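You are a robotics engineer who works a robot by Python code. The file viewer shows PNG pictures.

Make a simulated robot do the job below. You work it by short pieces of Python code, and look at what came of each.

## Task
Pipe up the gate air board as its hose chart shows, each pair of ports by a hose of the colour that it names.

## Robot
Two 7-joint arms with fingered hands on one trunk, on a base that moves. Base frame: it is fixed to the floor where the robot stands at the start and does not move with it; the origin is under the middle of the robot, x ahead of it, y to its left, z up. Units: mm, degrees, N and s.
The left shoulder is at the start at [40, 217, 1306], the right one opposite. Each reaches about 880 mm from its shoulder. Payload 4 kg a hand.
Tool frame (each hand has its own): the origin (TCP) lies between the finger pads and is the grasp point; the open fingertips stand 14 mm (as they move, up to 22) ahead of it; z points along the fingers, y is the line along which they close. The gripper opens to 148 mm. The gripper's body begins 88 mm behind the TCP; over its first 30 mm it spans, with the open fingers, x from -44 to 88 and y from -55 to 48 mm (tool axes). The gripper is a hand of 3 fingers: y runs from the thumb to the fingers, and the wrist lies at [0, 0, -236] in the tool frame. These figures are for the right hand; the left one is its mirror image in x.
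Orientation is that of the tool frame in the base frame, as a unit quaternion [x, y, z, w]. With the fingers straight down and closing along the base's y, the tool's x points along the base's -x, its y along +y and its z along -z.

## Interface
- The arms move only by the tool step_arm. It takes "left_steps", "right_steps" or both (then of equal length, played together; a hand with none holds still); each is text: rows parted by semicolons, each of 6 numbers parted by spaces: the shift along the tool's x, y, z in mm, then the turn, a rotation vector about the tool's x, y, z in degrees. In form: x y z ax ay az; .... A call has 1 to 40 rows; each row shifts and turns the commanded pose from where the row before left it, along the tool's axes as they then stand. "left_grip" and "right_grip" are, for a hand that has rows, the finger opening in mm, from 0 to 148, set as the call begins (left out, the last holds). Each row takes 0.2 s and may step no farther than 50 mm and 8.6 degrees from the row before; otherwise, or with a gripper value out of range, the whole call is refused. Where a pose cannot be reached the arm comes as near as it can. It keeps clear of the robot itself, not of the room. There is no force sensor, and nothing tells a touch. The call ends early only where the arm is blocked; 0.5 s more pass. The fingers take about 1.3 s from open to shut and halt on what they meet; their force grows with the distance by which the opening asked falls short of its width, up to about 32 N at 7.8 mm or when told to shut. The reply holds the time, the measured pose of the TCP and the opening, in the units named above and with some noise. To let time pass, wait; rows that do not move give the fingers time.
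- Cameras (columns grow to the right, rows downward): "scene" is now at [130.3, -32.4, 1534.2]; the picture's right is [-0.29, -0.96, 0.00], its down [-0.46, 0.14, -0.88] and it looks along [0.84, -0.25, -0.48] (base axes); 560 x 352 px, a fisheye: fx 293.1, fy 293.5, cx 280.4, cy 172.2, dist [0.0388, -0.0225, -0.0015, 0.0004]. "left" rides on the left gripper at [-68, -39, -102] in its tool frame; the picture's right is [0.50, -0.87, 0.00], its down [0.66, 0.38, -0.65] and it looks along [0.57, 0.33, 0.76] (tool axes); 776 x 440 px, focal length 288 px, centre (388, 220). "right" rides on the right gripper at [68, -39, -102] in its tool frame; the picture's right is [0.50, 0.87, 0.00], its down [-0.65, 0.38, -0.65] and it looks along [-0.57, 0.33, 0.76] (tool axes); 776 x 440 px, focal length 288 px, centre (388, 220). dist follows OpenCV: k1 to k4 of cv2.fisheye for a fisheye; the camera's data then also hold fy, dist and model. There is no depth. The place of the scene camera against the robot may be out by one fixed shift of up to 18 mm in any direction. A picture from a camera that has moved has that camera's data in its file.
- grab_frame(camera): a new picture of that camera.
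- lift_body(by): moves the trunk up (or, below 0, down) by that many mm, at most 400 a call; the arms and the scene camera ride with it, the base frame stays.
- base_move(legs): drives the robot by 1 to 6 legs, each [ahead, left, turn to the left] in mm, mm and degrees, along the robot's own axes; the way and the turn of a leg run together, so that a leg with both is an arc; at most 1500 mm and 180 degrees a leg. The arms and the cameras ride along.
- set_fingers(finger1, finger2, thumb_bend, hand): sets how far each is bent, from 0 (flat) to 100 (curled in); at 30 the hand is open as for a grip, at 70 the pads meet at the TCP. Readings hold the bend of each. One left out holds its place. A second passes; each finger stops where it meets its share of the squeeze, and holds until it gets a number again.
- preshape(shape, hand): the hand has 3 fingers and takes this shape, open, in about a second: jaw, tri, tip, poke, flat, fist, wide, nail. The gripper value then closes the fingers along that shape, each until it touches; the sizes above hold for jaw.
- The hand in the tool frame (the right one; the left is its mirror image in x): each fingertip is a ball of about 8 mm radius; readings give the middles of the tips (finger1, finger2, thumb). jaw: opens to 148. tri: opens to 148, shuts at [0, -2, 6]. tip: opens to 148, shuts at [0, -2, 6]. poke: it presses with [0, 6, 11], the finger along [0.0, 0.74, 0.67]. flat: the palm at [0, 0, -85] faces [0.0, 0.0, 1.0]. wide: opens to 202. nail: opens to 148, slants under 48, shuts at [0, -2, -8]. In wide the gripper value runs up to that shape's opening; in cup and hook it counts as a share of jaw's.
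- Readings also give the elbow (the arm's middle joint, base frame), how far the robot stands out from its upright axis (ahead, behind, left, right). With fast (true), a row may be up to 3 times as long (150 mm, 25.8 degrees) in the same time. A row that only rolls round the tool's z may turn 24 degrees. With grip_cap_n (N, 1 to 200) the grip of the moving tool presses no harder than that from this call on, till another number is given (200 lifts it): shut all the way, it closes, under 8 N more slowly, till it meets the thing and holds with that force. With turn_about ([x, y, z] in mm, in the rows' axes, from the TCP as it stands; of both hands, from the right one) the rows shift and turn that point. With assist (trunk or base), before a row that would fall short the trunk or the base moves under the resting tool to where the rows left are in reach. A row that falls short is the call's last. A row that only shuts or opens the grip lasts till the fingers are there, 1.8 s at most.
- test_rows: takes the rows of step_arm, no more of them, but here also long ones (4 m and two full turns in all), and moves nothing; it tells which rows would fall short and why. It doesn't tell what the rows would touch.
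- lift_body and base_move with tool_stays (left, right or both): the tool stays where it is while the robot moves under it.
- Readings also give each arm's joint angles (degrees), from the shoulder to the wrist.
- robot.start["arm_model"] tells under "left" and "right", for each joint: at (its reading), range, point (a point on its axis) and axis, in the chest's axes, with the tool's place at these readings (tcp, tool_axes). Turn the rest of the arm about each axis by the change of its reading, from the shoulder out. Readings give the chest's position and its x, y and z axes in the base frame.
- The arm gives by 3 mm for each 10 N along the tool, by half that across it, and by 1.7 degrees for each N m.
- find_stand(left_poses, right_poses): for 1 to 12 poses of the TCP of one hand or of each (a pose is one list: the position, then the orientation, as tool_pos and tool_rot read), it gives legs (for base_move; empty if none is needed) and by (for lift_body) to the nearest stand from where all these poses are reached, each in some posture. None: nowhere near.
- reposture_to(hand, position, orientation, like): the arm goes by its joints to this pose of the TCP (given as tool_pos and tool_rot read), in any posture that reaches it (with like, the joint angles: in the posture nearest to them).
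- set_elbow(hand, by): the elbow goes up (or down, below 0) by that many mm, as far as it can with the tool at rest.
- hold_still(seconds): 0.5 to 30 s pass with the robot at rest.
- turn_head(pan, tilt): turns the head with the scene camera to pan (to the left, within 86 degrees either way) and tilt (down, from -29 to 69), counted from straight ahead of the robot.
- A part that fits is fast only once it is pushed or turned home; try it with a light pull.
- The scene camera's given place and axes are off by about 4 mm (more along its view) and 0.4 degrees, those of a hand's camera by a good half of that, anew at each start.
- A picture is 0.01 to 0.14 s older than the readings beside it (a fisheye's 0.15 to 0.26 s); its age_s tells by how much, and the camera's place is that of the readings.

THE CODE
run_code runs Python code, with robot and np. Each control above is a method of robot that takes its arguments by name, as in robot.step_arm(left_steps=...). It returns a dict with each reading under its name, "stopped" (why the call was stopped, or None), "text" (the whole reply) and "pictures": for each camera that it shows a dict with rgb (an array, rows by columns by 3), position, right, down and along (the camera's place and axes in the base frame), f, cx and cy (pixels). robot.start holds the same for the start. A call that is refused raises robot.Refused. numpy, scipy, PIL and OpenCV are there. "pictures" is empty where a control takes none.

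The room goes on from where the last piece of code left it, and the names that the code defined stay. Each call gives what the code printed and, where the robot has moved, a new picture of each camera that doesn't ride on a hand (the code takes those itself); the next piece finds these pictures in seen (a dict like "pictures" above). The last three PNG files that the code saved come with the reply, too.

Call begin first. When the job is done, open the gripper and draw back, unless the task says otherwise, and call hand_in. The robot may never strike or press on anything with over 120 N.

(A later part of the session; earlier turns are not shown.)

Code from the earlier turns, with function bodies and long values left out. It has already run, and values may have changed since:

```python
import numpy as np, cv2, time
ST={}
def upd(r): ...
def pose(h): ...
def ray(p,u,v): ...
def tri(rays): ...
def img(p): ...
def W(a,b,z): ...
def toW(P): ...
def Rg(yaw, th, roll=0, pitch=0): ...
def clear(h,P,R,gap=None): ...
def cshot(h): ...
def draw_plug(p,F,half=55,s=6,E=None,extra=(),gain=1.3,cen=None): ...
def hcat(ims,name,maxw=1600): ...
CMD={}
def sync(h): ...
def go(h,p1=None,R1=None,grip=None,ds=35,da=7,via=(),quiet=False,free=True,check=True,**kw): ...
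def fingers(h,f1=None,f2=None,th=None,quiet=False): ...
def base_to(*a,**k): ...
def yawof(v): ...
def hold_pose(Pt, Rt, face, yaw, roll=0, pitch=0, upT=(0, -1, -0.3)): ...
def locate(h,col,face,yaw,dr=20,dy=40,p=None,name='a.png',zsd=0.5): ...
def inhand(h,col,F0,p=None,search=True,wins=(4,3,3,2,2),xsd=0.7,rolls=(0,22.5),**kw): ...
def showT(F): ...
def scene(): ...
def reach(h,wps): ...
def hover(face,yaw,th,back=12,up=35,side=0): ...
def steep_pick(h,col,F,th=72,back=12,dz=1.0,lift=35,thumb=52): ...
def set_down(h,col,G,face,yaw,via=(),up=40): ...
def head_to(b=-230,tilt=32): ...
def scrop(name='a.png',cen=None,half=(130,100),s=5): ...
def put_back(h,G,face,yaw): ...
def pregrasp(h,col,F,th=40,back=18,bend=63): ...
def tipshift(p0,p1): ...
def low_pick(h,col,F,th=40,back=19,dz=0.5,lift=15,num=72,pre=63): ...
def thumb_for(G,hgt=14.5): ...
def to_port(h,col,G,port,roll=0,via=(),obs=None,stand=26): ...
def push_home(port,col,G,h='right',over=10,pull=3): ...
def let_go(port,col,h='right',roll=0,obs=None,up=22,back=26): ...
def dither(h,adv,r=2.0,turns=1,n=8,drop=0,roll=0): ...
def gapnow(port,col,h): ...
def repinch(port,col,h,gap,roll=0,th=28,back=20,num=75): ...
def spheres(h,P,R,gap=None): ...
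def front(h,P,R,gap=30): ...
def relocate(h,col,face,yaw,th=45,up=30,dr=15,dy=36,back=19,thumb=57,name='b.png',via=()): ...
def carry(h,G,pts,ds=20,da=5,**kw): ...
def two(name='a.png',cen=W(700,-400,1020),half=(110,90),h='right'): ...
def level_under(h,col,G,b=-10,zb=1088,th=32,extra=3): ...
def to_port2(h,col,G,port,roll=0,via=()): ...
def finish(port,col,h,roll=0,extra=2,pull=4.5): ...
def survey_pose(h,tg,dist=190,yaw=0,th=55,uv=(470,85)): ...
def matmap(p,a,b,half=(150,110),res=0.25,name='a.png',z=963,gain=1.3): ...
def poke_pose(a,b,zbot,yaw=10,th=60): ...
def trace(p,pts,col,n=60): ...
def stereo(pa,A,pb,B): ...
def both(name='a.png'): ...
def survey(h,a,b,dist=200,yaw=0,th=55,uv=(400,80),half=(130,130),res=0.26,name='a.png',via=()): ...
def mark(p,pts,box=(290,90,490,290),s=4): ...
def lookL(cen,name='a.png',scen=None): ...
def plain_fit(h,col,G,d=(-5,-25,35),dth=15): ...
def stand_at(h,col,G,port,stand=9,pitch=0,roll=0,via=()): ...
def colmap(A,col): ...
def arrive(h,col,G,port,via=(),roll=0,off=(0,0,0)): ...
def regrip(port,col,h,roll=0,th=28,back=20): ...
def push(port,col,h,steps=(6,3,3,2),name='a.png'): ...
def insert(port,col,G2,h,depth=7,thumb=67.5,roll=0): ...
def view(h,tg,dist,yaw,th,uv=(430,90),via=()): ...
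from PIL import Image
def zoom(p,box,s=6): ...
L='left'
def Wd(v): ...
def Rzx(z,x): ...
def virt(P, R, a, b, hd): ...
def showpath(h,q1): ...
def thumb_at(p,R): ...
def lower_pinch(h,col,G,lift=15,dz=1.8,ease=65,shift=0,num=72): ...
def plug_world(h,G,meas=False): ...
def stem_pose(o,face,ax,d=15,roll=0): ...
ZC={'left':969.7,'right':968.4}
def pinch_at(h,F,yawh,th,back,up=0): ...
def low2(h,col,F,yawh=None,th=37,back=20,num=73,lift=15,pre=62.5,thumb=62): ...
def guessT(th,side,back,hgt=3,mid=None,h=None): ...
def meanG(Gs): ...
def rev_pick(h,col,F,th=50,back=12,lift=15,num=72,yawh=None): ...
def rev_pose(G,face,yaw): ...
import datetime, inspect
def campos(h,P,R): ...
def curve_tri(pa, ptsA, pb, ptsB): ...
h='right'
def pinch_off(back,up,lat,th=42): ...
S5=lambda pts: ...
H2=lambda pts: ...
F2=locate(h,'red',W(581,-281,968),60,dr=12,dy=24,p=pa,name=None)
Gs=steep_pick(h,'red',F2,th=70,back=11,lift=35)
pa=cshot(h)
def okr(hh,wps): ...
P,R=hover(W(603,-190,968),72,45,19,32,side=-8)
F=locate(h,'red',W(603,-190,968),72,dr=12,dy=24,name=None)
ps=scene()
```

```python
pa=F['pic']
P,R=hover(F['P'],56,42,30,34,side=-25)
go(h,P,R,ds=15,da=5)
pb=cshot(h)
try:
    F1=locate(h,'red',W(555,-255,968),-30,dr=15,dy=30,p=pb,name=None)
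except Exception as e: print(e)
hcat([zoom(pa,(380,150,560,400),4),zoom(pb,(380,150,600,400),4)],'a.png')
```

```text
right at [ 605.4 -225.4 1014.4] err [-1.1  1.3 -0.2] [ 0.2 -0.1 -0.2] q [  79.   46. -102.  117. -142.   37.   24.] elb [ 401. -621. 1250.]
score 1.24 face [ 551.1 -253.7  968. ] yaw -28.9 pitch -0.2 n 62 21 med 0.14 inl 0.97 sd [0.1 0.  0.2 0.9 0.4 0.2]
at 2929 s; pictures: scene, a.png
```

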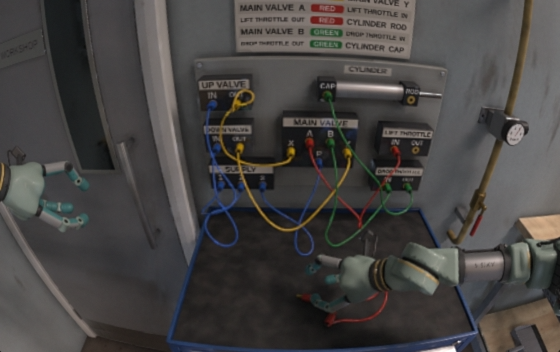

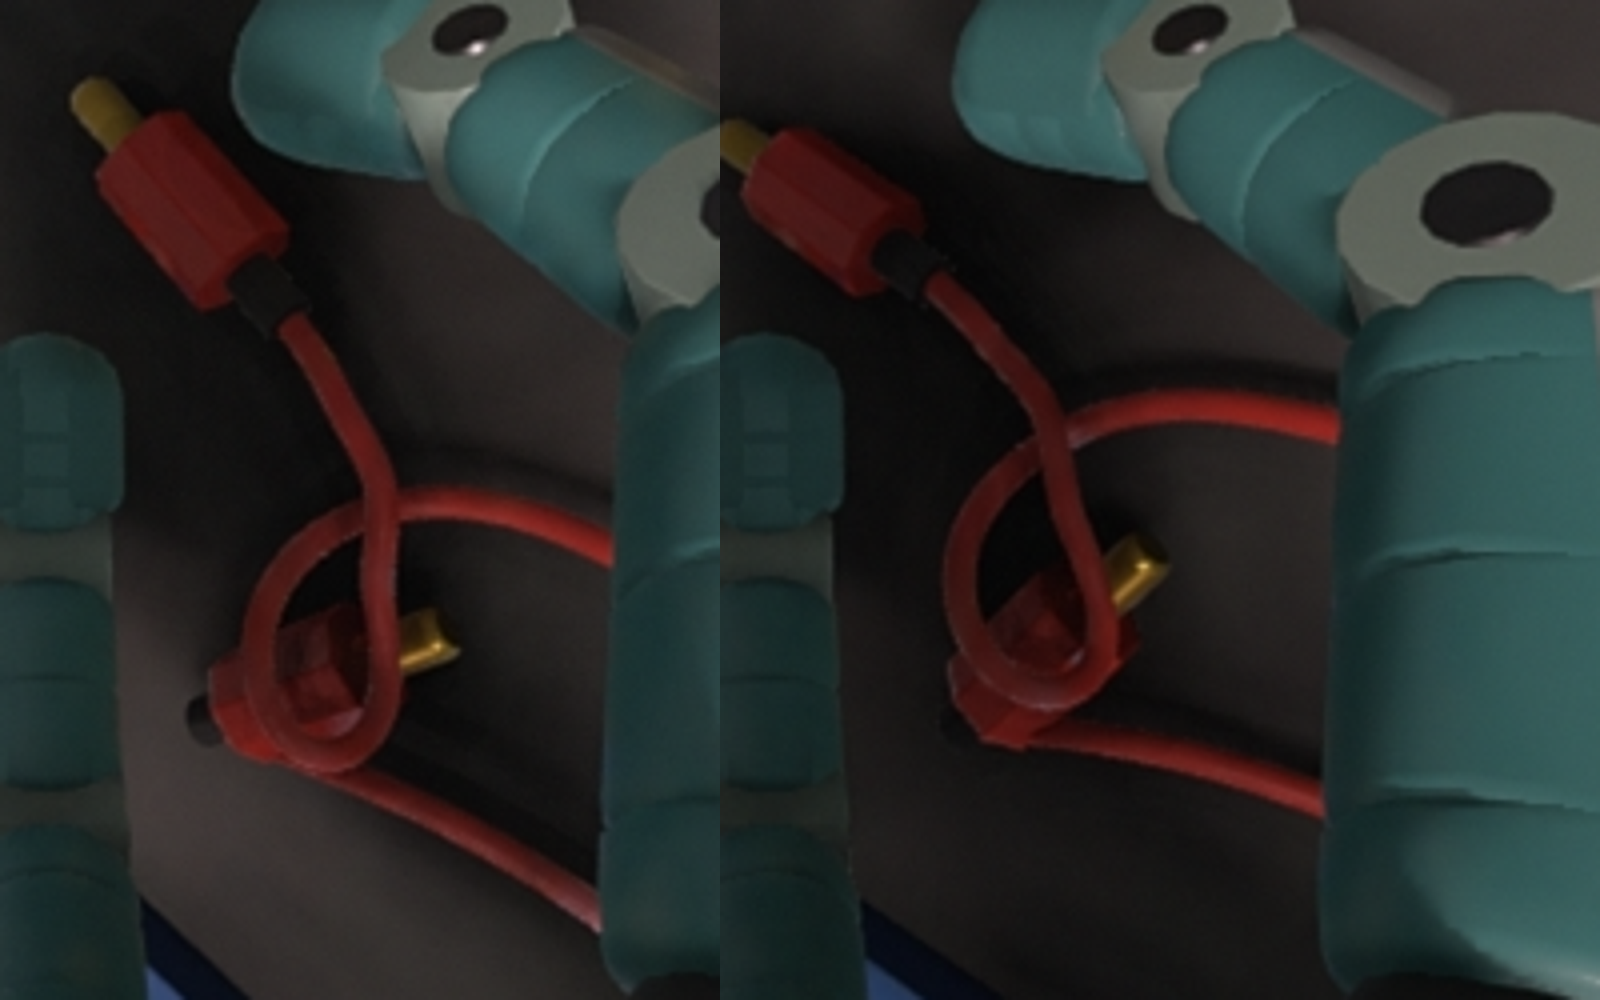

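```python
G=low2(h,'red',F,yawh=58,back=19,th=37)
pa=cshot(h); img(pa).save('r.png')
```

```text
score 1.46 face [ 600.7 -191.7  968. ] yaw 71.5 pitch -0.7 n 61 24 med 0.09 inl 0.89 sd [0.1 0.2 0.2 1.8 0.5 0.3]
score 1.39 face [ 600.5 -189.7  967.8] yaw 71.2 pitch -1.0 n 80 23 med 0.12 inl 0.86 sd [0.1 0.2 0.2 1.5 0.5 0.3]
right at [ 593.8 -206.   979.9] err [-1.2  0.7  0.1] [-0.   0.1  0.2] q [  70.   46.  -98.  115. -151.   31.   28.] elb [ 393. -616. 1205.]
right bend [67.0, 67.0, 56.0] tips [[12.6, 2.6, 8.2], [-13.8, 2.8, 7.7], [0.0, -34.2, 5.7]]
   in tool: face [-2.8 -6.2 22.2] tip [ -4.9 -13.2  34.2] theta 30.3 side -8.4 pinch [-17.4   0.1  -0.3] n 37 11 med 0.08 sd [0.2 0.4 0.4 2.8 0.5 0.3]
[[13.3, 2.6, 7.2], [-13.8, 2.8, 7.7], [0.1, -22.4, 5.5]]
at 2941 s; pictures: scene, b.png, r.png
```

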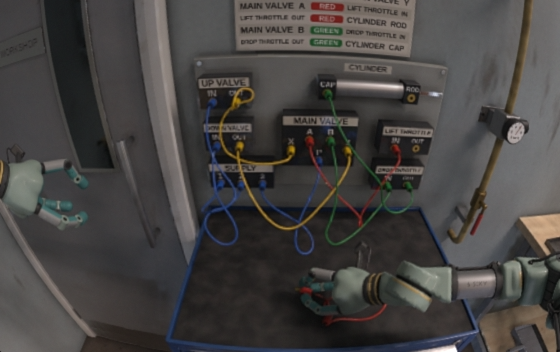

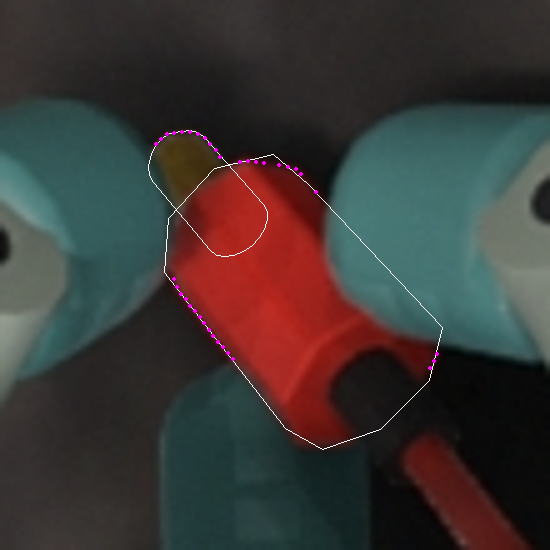

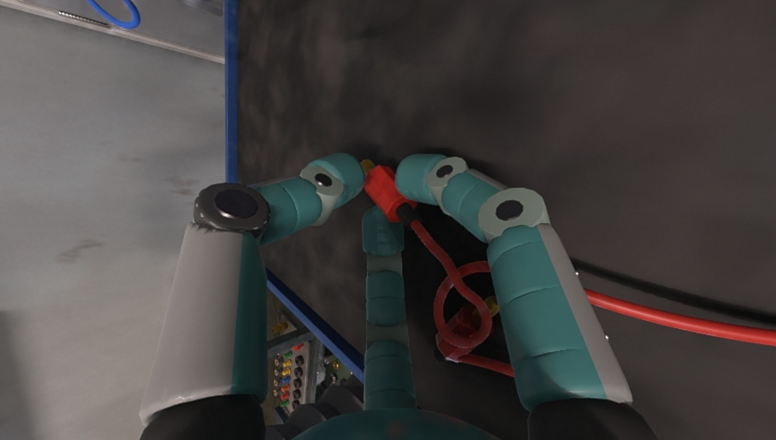

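```python
fingers(h,th=63,quiet=True)
carry(h,G,[(595,-190,1100,66),(595,-190,1220,64)],ds=14,da=4)
ps=scene(); i1=zoom(ps,(240,130,440,350),4)
carry(h,G,[(610,-190,1340,60)],ds=12,da=4)
ps=scene(); i2=zoom(ps,(240,130,440,350),4); hcat([i1,i2],'s.png')
p,G1=inhand(h,'red',(G['Pt'],G['Rt']),dp=4,dx=0,dth=15,dsd=5); showT(G1); print(ST['right_fingertips'])
hcat([img(p).resize((1100,624),Image.BICUBIC),draw_plug(p,G1,55,4,G1['E'][0],gain=1.3)],'a.png')
```

```text
right at [ 583.5 -211.8 1225.1] err [-1.1 -1.9 -0.7] [-0.1  0.1  0.1] q [  97.   52.  -90.  131. -131.   46.   28.] elb [ 382. -647. 1338.]
right at [ 597.3 -208.4 1345.9] err [-0.9  0.7  0.1] [0.  0.1 0.5] q [ 113.   48.  -86.  123. -113.   54.   22.] elb [ 380. -628. 1408.]
   in tool: face [-2.5 -7.1 21.1] tip [ -4.3 -14.2  33. ] theta 31.1 side -7.3 pinch [-16.9  -0.1  -1.3] n 40 10 med 0.10 sd [0.1 0.5 0.5 2.  0.6 0.4]
[[13.3, 2.6, 7.2], [-13.8, 2.8, 7.7], [-0.2, -21.0, 6.5]]
at 2950 s; pictures: scene, s.png, a.png
```

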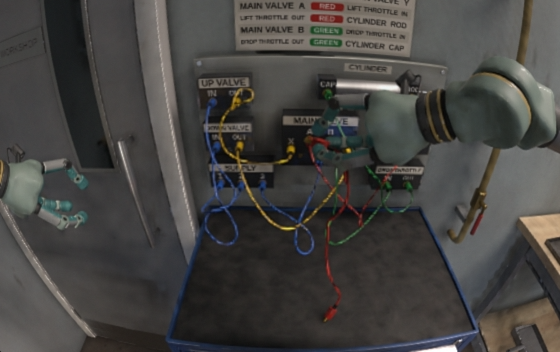

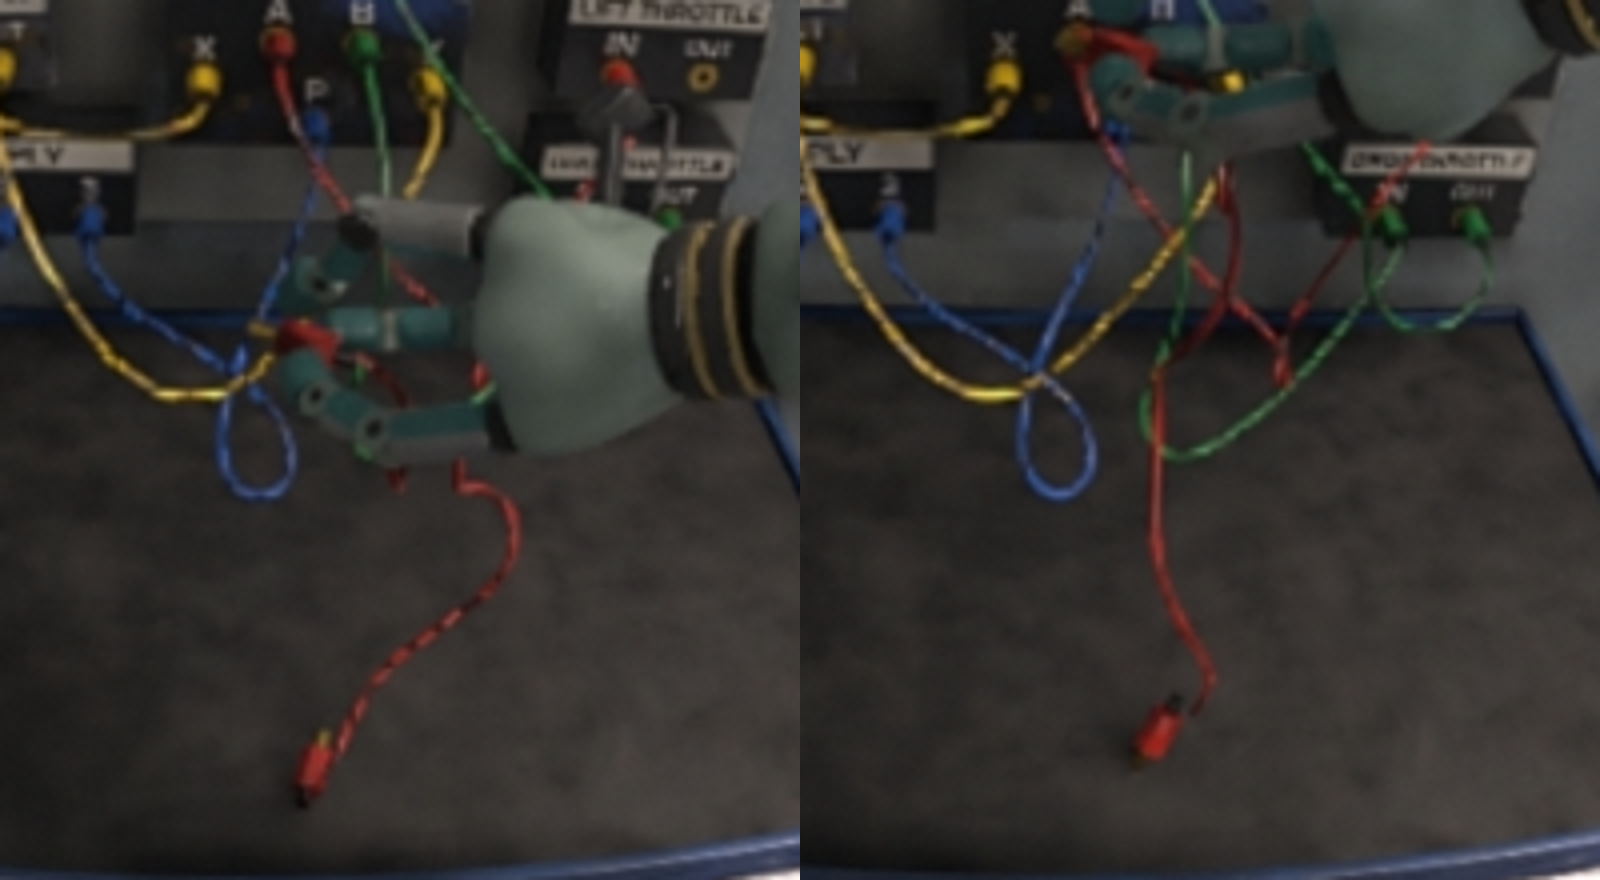

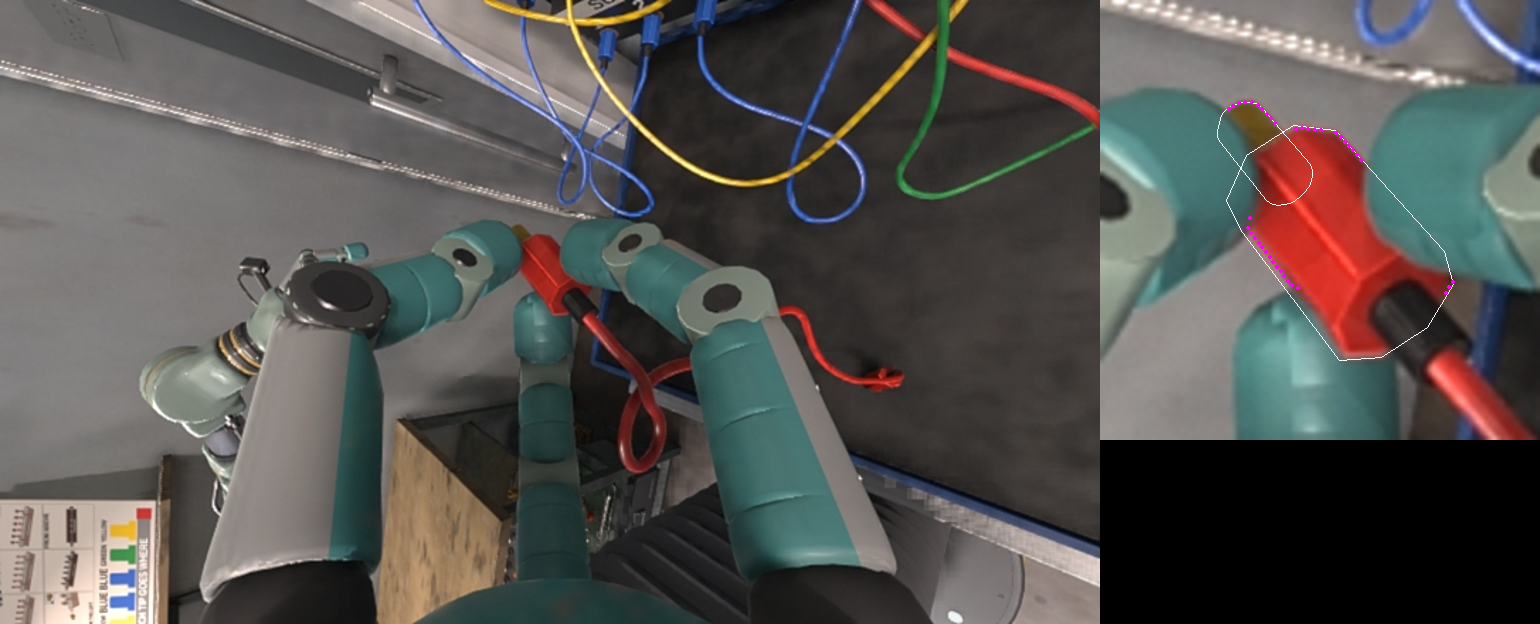

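```python
G=G1
carry(h,G,[(620,-185,1400,60)],ds=8,da=4)
robot.hold_still(seconds=2)
ps=scene(); zoom(ps,(280,200,400,340),7).save('s.png')
pl=cshot(L); img(pl).resize((1552,880),Image.BICUBIC).save('l.png')
```

```text
right at [ 608.2 -202.3 1404.2] err [-0.5  1.4 -0.6] [ 0.1  0.  -0.2] q [ 118.   45.  -84.  114. -102.   59.   12.] elb [ 377. -614. 1443.]
at 2958 s; pictures: scene, s.png, l.png
```

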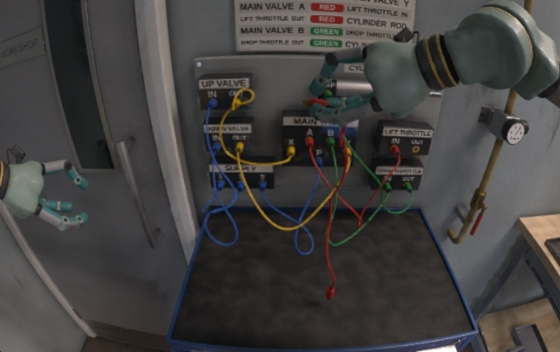

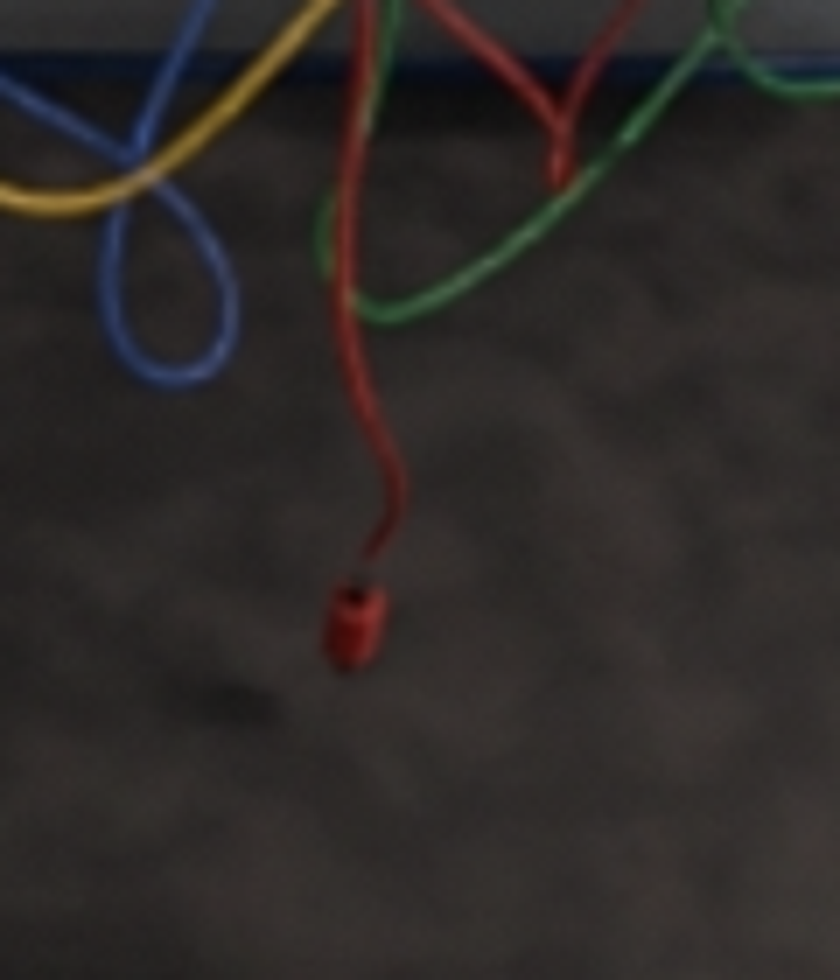

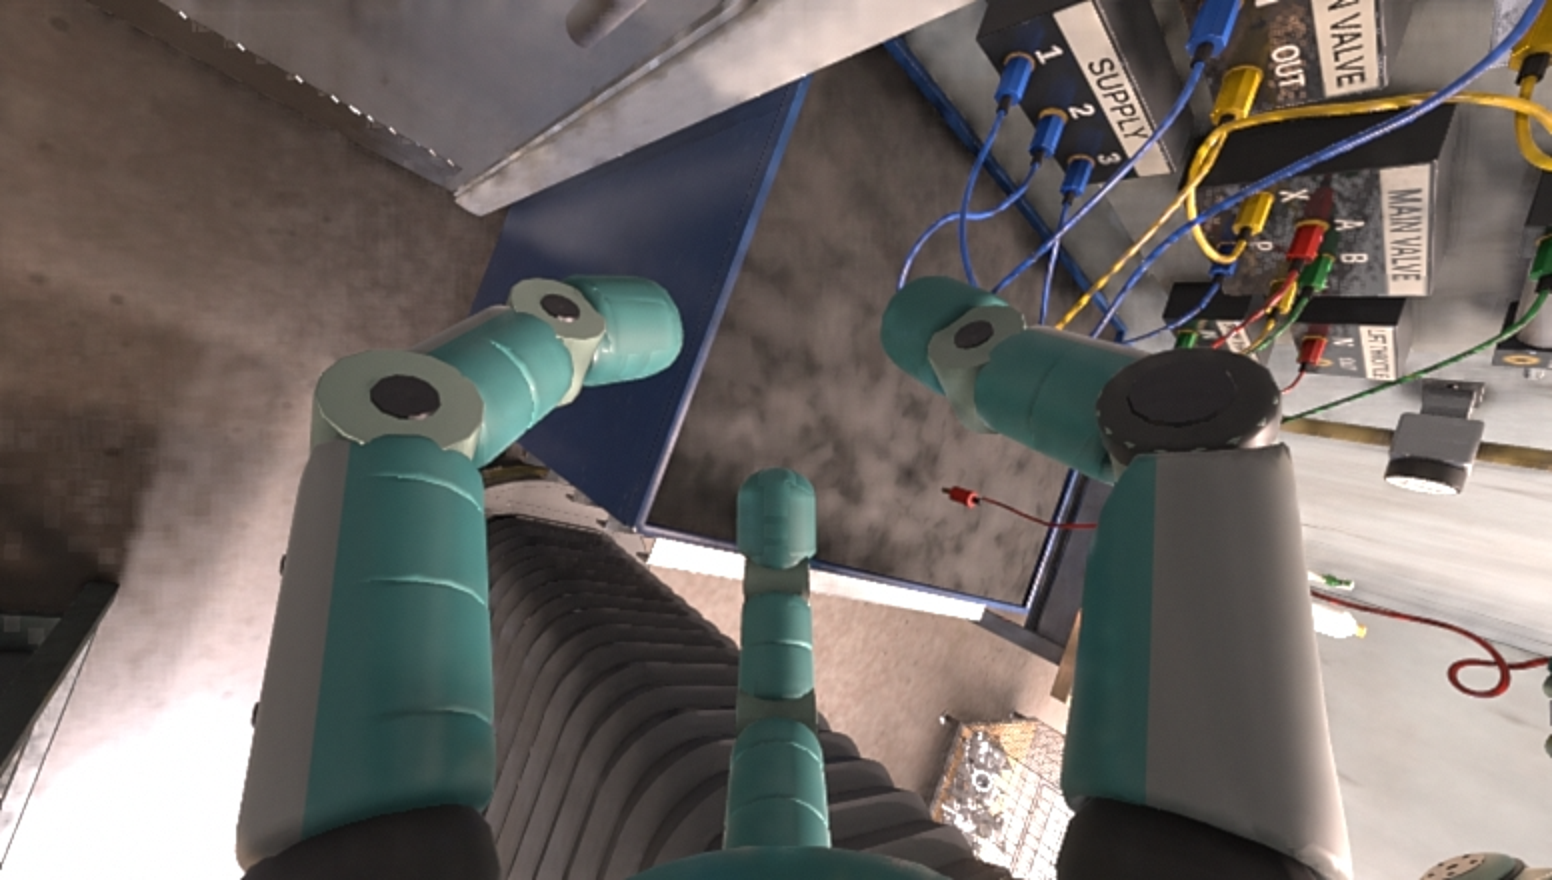

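```python
ra=ray(pl,944/2,489/2); rb=ray(ps,280+345/7,200+668/7)
X,d=tri([ra,rb]); print(toW(X),d)
ra=ray(pl,976/2,500/2); rb=ray(ps,280+358/7,200+592/7)
X2,d=tri([ra,rb]); print(toW(X2),d)
off=toW(X)-np.array([620,-185,1400]); print(off)
def wpsG(G,pts): return [hold_pose(G['Pt'],G['Rt'],W(*p[:3]),p[3]) for p in pts]
pts=[(660,-180,1385,60),(630,-110,1320,62),(590,-40,1230,65),(540,-30,1150,70),(490,-120,1100,75),(480,-250,1080,70),(520,-370,1080,60)]
print(reach(h,wpsG(G,pts))[:300])
```

```text
[ 584.6 -247.8  985.6] [2.9761235765302327, 2.976123576530278]
[ 583.8 -246.8 1027.1] [3.159549534858906, 3.1595495348588343]
[ -35.4  -62.8 -414.4]
every row is in reach
right fingertips at the last pose, as now bent (base frame): [[594.0, -273.0, 1079.0], [569.0, -262.0, 1078.0], [586.0, -257.0, 1099.0]]
at 2960 s; pictures: scene
```

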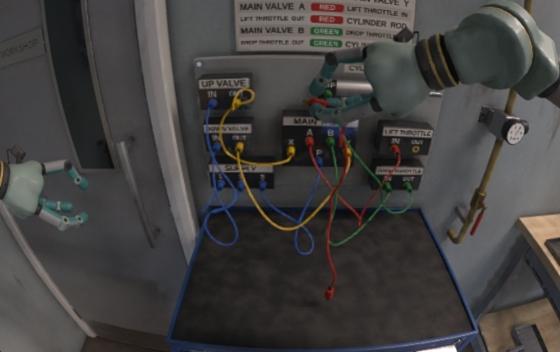

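```python
carry(h,G,[(665,-180,1395,60)],ds=6,da=4)
robot.hold_still(seconds=1.5)
carry(h,G,[(665,-175,1373,60),(655,-140,1360,60),(640,-95,1335,62),(615,-40,1290,64)],ds=8,da=4)
ps=scene(); i1=zoom(ps,(220,150,400,340),4)
carry(h,G,[(585,0,1220,66),(550,10,1160,70)],ds=10,da=4)
ps=scene(); i2=zoom(ps,(220,150,400,340),4); hcat([i1,i2],'s.png')
matmap(ps,600,-150,half=(190,130),res=0.35,name='b.png')
```

```text
right at [ 653.1 -200.4 1400.6] err [-0.6 -1.6  0.8] [ 0.1  0.  -0.2] q [ 115.   41.  -84.  105. -100.   58.    4.] elb [ 401. -596. 1433.]
right at [ 605.4  -58.9 1294.2] err [ 0.3  0.6 -0.6] [ 0.  -0.1  0. ] q [ 107.   26.  -89.  116. -132.   54.   38.] elb [ 461. -507. 1406.]
right at [ 542.7  -12.1 1165. ] err [ 0.6 -1.7  0.2] [-0.  -0.2 -0. ] q [  91.   18.  -94.  125. -160.   59.   49.] elb [ 489. -467. 1310.]
at 2974 s; pictures: scene, s.png, b.png
```

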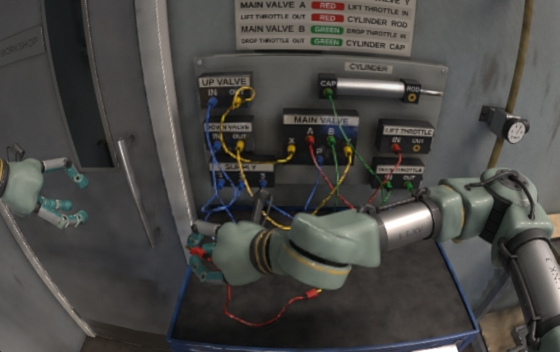

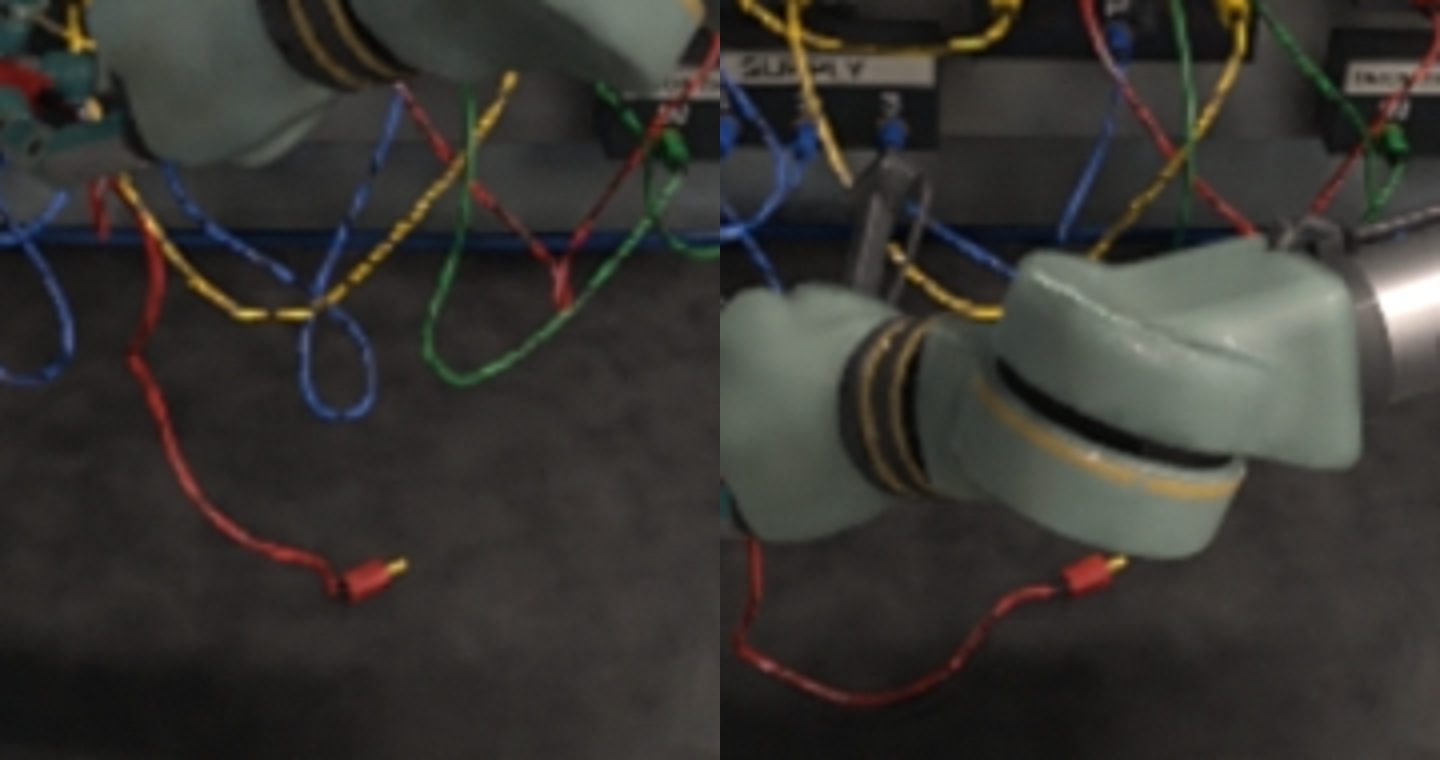

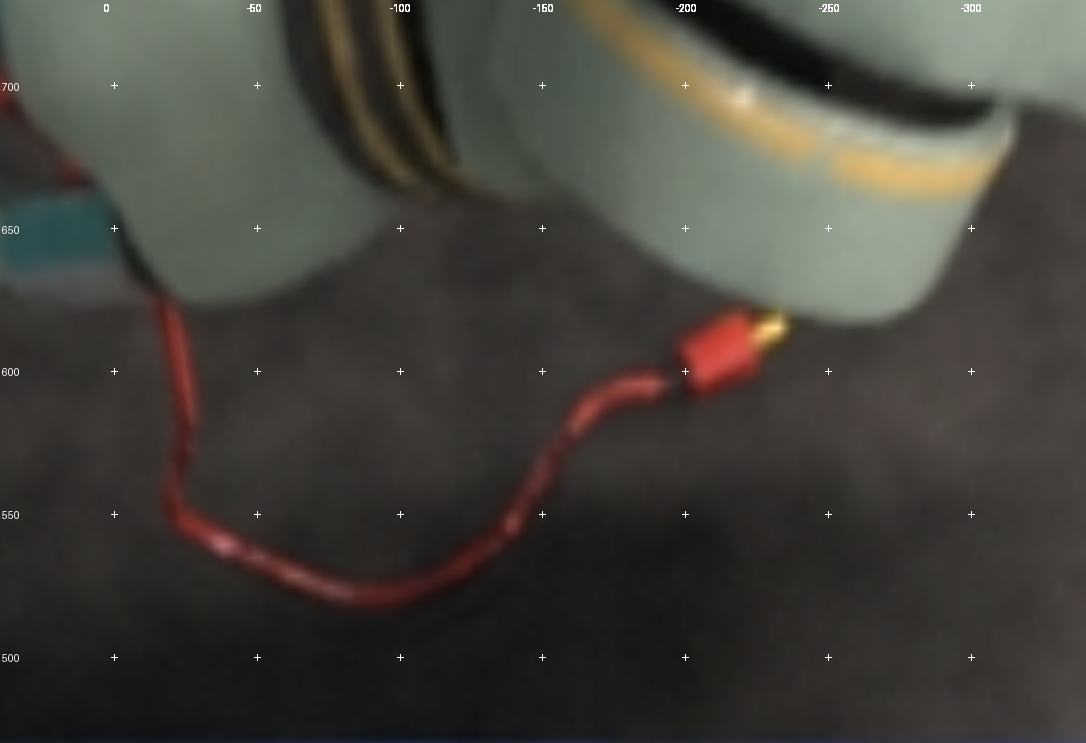

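```python
carry(h,G,[(505,-70,1150,75),(480,-170,1140,78),(480,-260,1130,72)],ds=10,da=4)
ps=scene(); i1=zoom(ps,(220,200,440,350),3)
carry(h,G,[(505,-335,1115,64)],ds=10,da=4)
ps=scene(); i2=zoom(ps,(220,200,440,350),3); hcat([i1,i2],'s.png')
matmap(ps,600,-220,half=(190,130),res=0.35,name='b.png')
pa=cshot(h); img(pa).save('r.png')
```

```text
Traceback (most recent call last):
  File "code415", line 1, in <module>
    carry(h,G,[(505,-70,1150,75),(480,-170,1140,78),(480,-260,1130,72)],ds=10,da=4)
    ~~~~~^^^^^^^^^^^^^^^^^^^^^^^^^^^^^^^^^^^^^^^^^^^^^^^^^^^^^^^^^^^^^^^^^^^^^^^^^^
  File "code123", line 3, in carry
    return go(h,*wps[-1],via=wps[:-1],ds=ds,da=da,**kw)
Halt: right hand would fall short: row 25 (row 25: joint 4 at its end (1 is at the shoulder); short by 10.0 mm and 1.0 degrees; the last pose is in reach with the trunk moved by -150.0 mm; with assist the robot looks for a place from which the rows are in reach)
right fingertips at the last pose, as now bent (base frame): [[535.0, -171.0, 1129.0], [510.0, -166.0, 1128.0], [525.0, -157.0, 1149.0]]
at 2974 s; pictures: scene
```

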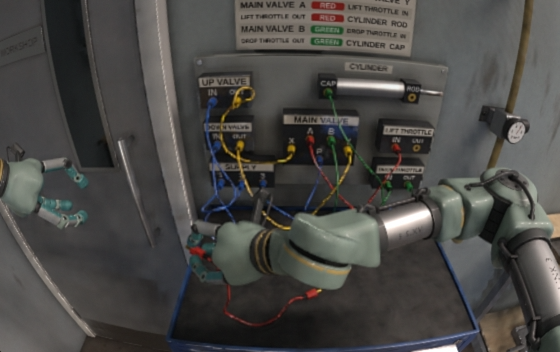

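```python
base_to(35,-260,0,tool_stays='right')
print(toW(CMD[h][0]),toW(CMD[L][0]))
pts=[(505,-70,1150,75),(480,-170,1140,78),(480,-260,1130,74),(505,-335,1115,66)]
print(reach(h,wpsG(G,pts))[:300])
```

```text
base [  38.1 -257.5    0.3] None
[ 541.9  -10.8 1163.3] [ 501.8  134.  1248.9]
every row is in reach
right fingertips at the last pose, as now bent (base frame): [[575.0, -240.0, 1115.0], [551.0, -231.0, 1115.0], [566.0, -224.0, 1136.0]]
at 2977 s; pictures: scene
```

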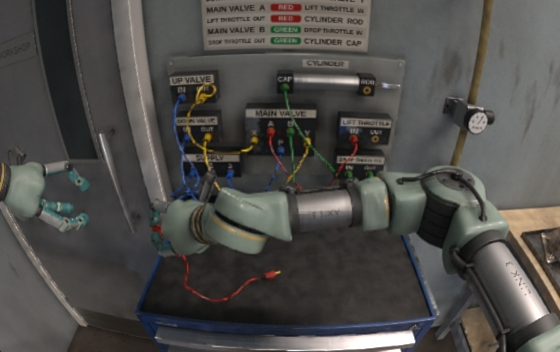

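```python
carry(h,G,pts[:3],ds=10,da=4)
ps=scene(); i1=zoom(ps,(180,190,400,340),3)
carry(h,G,pts[3:],ds=10,da=4)
ps=scene(); i2=zoom(ps,(180,190,400,340),3); hcat([i1,i2],'s.png')
matmap(ps,600,-220,half=(190,130),res=0.35,name='b.png')
pa=cshot(h); img(pa).save('r.png')
```

```text
right at [ 475.2 -280.3 1135.1] err [1.7 0.6 0.3] [0. 0. 0.] q [  91.   51. -102.  134. -143.   33.   33.] elb [ 334. -737. 1305.]
right at [ 496.6 -356.1 1121. ] err [ 0.8 -1.2  1.2] [-0.1 -0.  -0.1] q [  88.   61. -104.  133. -142.   29.   30.] elb [ 278. -777. 1298.]
at 2987 s; pictures: scene, s.png, b.png, r.png
```

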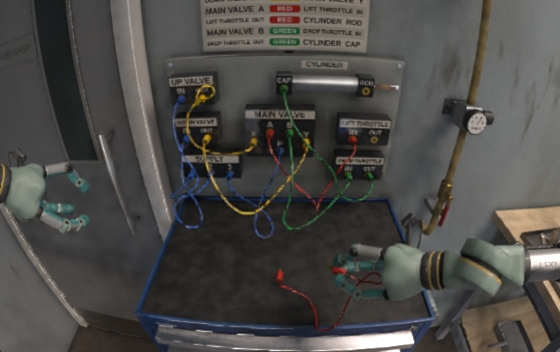

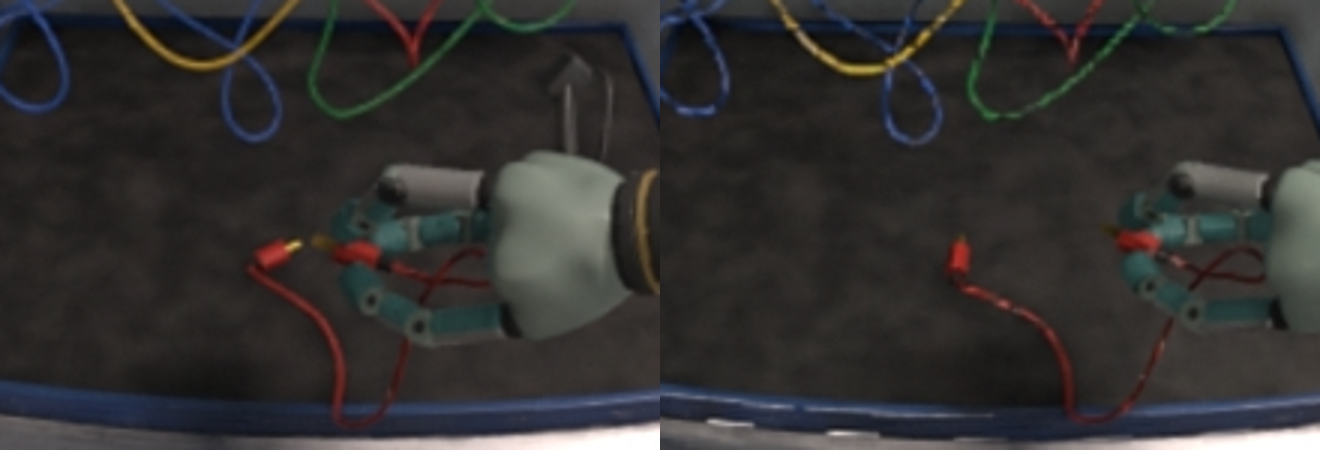

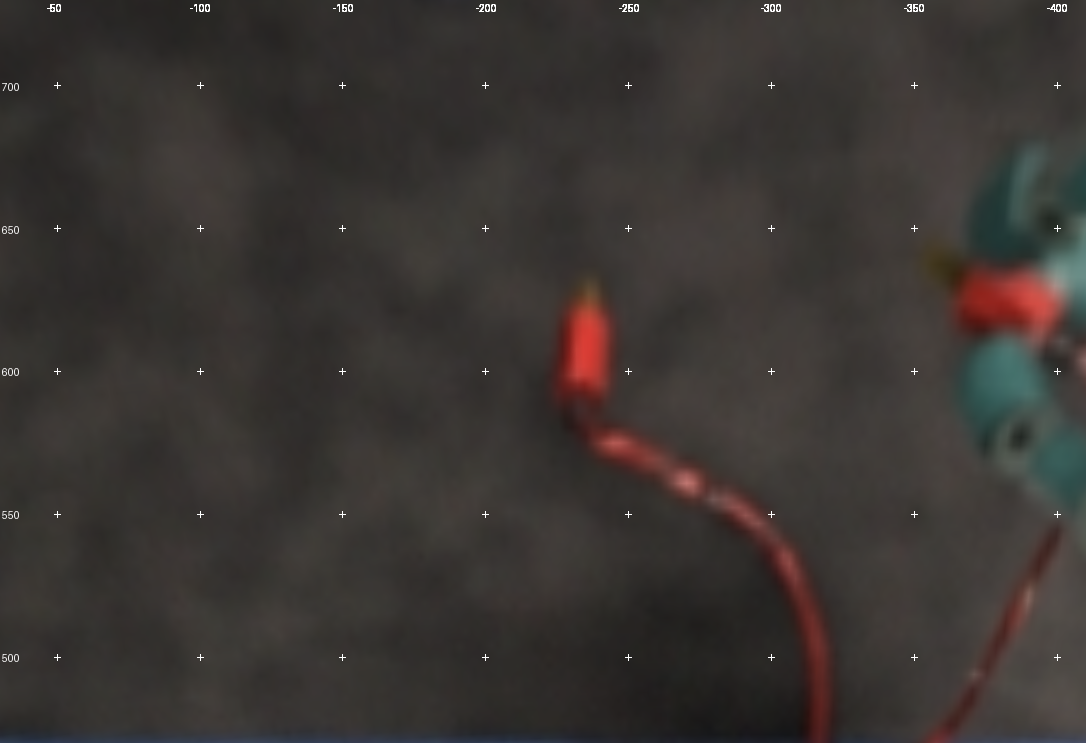

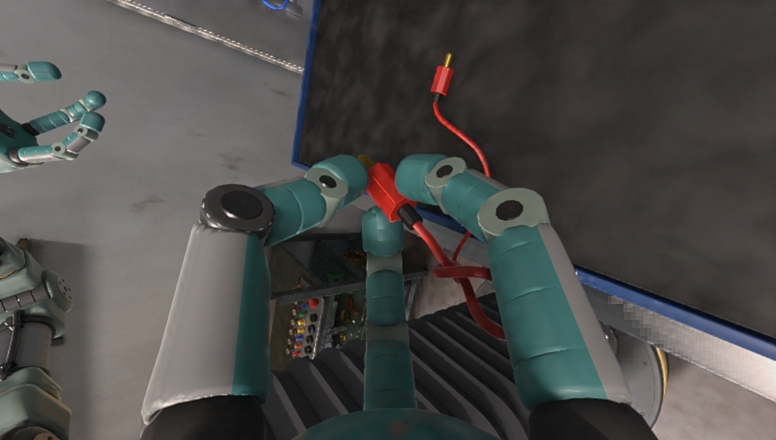

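```python
go(L,W(520,130,1380),Rg(-25,42),ds=30)
base_to(-70,-290,0,tool_stays='right')
r=robot.lift_body(by=-200,tool_stays='right'); print(r['stopped'], r['text'][:300])
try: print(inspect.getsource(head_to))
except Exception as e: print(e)
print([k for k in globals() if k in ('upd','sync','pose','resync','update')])
```

```text
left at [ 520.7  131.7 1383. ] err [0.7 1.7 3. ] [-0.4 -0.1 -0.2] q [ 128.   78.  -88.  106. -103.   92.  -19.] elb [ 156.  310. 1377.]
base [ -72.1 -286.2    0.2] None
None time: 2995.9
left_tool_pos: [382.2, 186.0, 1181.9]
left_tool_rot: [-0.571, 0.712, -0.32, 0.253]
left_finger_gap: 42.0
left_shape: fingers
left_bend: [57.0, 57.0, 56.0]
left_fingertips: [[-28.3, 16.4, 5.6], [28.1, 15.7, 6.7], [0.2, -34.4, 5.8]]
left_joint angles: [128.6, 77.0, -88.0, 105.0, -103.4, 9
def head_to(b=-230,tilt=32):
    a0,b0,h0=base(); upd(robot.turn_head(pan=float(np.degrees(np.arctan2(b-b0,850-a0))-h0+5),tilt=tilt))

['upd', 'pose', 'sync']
at 2996 s; pictures: scene
```

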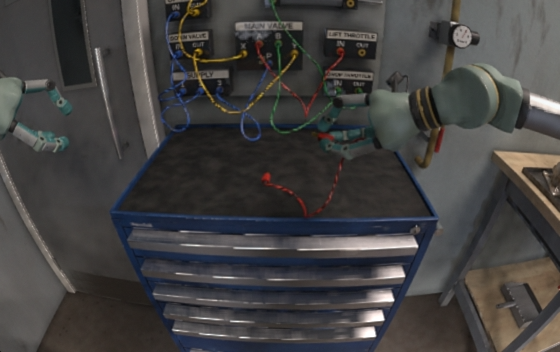

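```python
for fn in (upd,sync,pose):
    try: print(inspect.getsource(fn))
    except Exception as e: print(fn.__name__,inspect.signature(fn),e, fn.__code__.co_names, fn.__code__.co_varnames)
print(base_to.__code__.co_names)
upd(r)
print(toW(pose(L)[0]),toW(CMD[L][0]),toW(pose(h)[0]),toW(CMD[h][0]))
```

```text
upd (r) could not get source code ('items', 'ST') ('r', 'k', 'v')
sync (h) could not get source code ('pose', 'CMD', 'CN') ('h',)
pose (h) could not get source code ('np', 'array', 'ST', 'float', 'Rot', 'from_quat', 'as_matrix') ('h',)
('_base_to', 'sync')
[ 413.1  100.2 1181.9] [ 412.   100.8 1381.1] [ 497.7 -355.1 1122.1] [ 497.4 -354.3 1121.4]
at 2996 s; pictures: none, as the robot has not moved
```

```python
sync(L); sync(h)
for yw in (10,0,-10,-20):
    print(yw,okr(L,[(W(520,-60,1100),Rg(-35,42)),(W(590,-225,1030),Rg(yw,42)),(W(600,-235,981),Rg(yw,37))]))
pts=[(440,-330,1100,72),(385,-310,1060,80)]
print(reach(h,wpsG(G,pts))[:300])
carry(h,G,pts,ds=10,da=4)
head_to(-260,38)
ps=scene(); zoom(ps,(180,120,440,300),5).save('s.png')
pa=cshot(h); img(pa).save('r.png')
```

```text
10 ok
0 ok
-10 ok
-20 ok
every row is in reach
right fingertips at the last pose, as now bent (base frame): [[456.0, -238.0, 1058.0], [430.0, -236.0, 1057.0], [443.0, -226.0, 1079.0]]
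right at [ 380.4 -331.  1062.7] err [-0.4  0.5 -2.1] [0.3 0.1 0.1] q [ 117.   52. -108.  126.  -79.   28.  -12.] elb [ 196. -775. 1210.]
at 3001 s; pictures: scene, s.png, r.png
```

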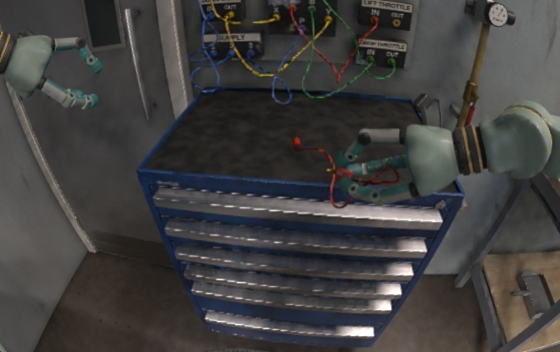

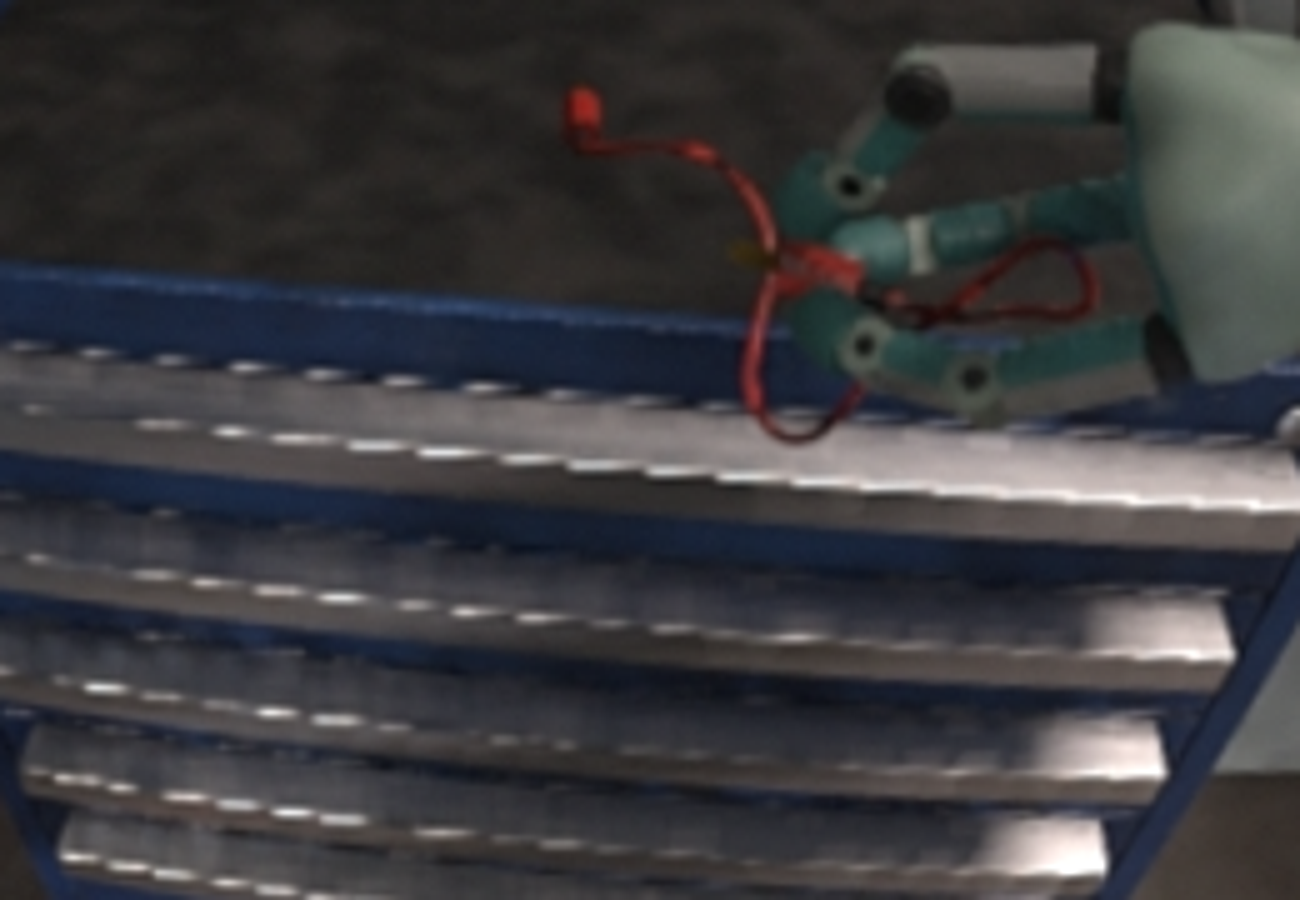

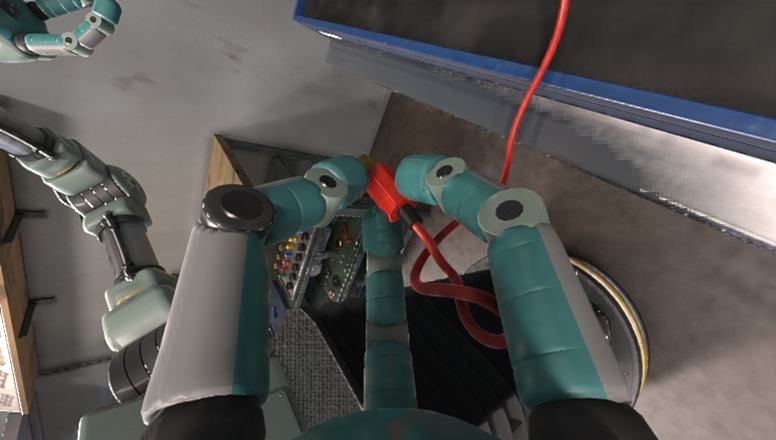

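```python
carry(h,G,[(385,-385,1030,80)],ds=10,da=4)
ps=scene(); matmap(ps,560,-270,half=(150,130),res=0.35,name='b.png')
fingers(L,58,58,55,quiet=True)
go(L,W(565,-215,1035),Rg(-15,52),via=[(W(500,-60,1130),Rg(-35,45))],ds=25,da=6)
pl=cshot(L); img(pl).resize((1552,880),Image.BICUBIC).save('l.png')
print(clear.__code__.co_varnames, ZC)
```

```text
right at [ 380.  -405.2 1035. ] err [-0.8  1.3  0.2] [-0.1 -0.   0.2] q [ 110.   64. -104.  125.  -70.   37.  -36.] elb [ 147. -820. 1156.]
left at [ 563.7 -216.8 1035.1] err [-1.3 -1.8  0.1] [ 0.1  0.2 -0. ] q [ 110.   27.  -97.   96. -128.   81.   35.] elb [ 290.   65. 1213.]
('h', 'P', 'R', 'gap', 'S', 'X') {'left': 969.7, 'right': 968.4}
at 3008 s; pictures: scene, b.png, l.png
```

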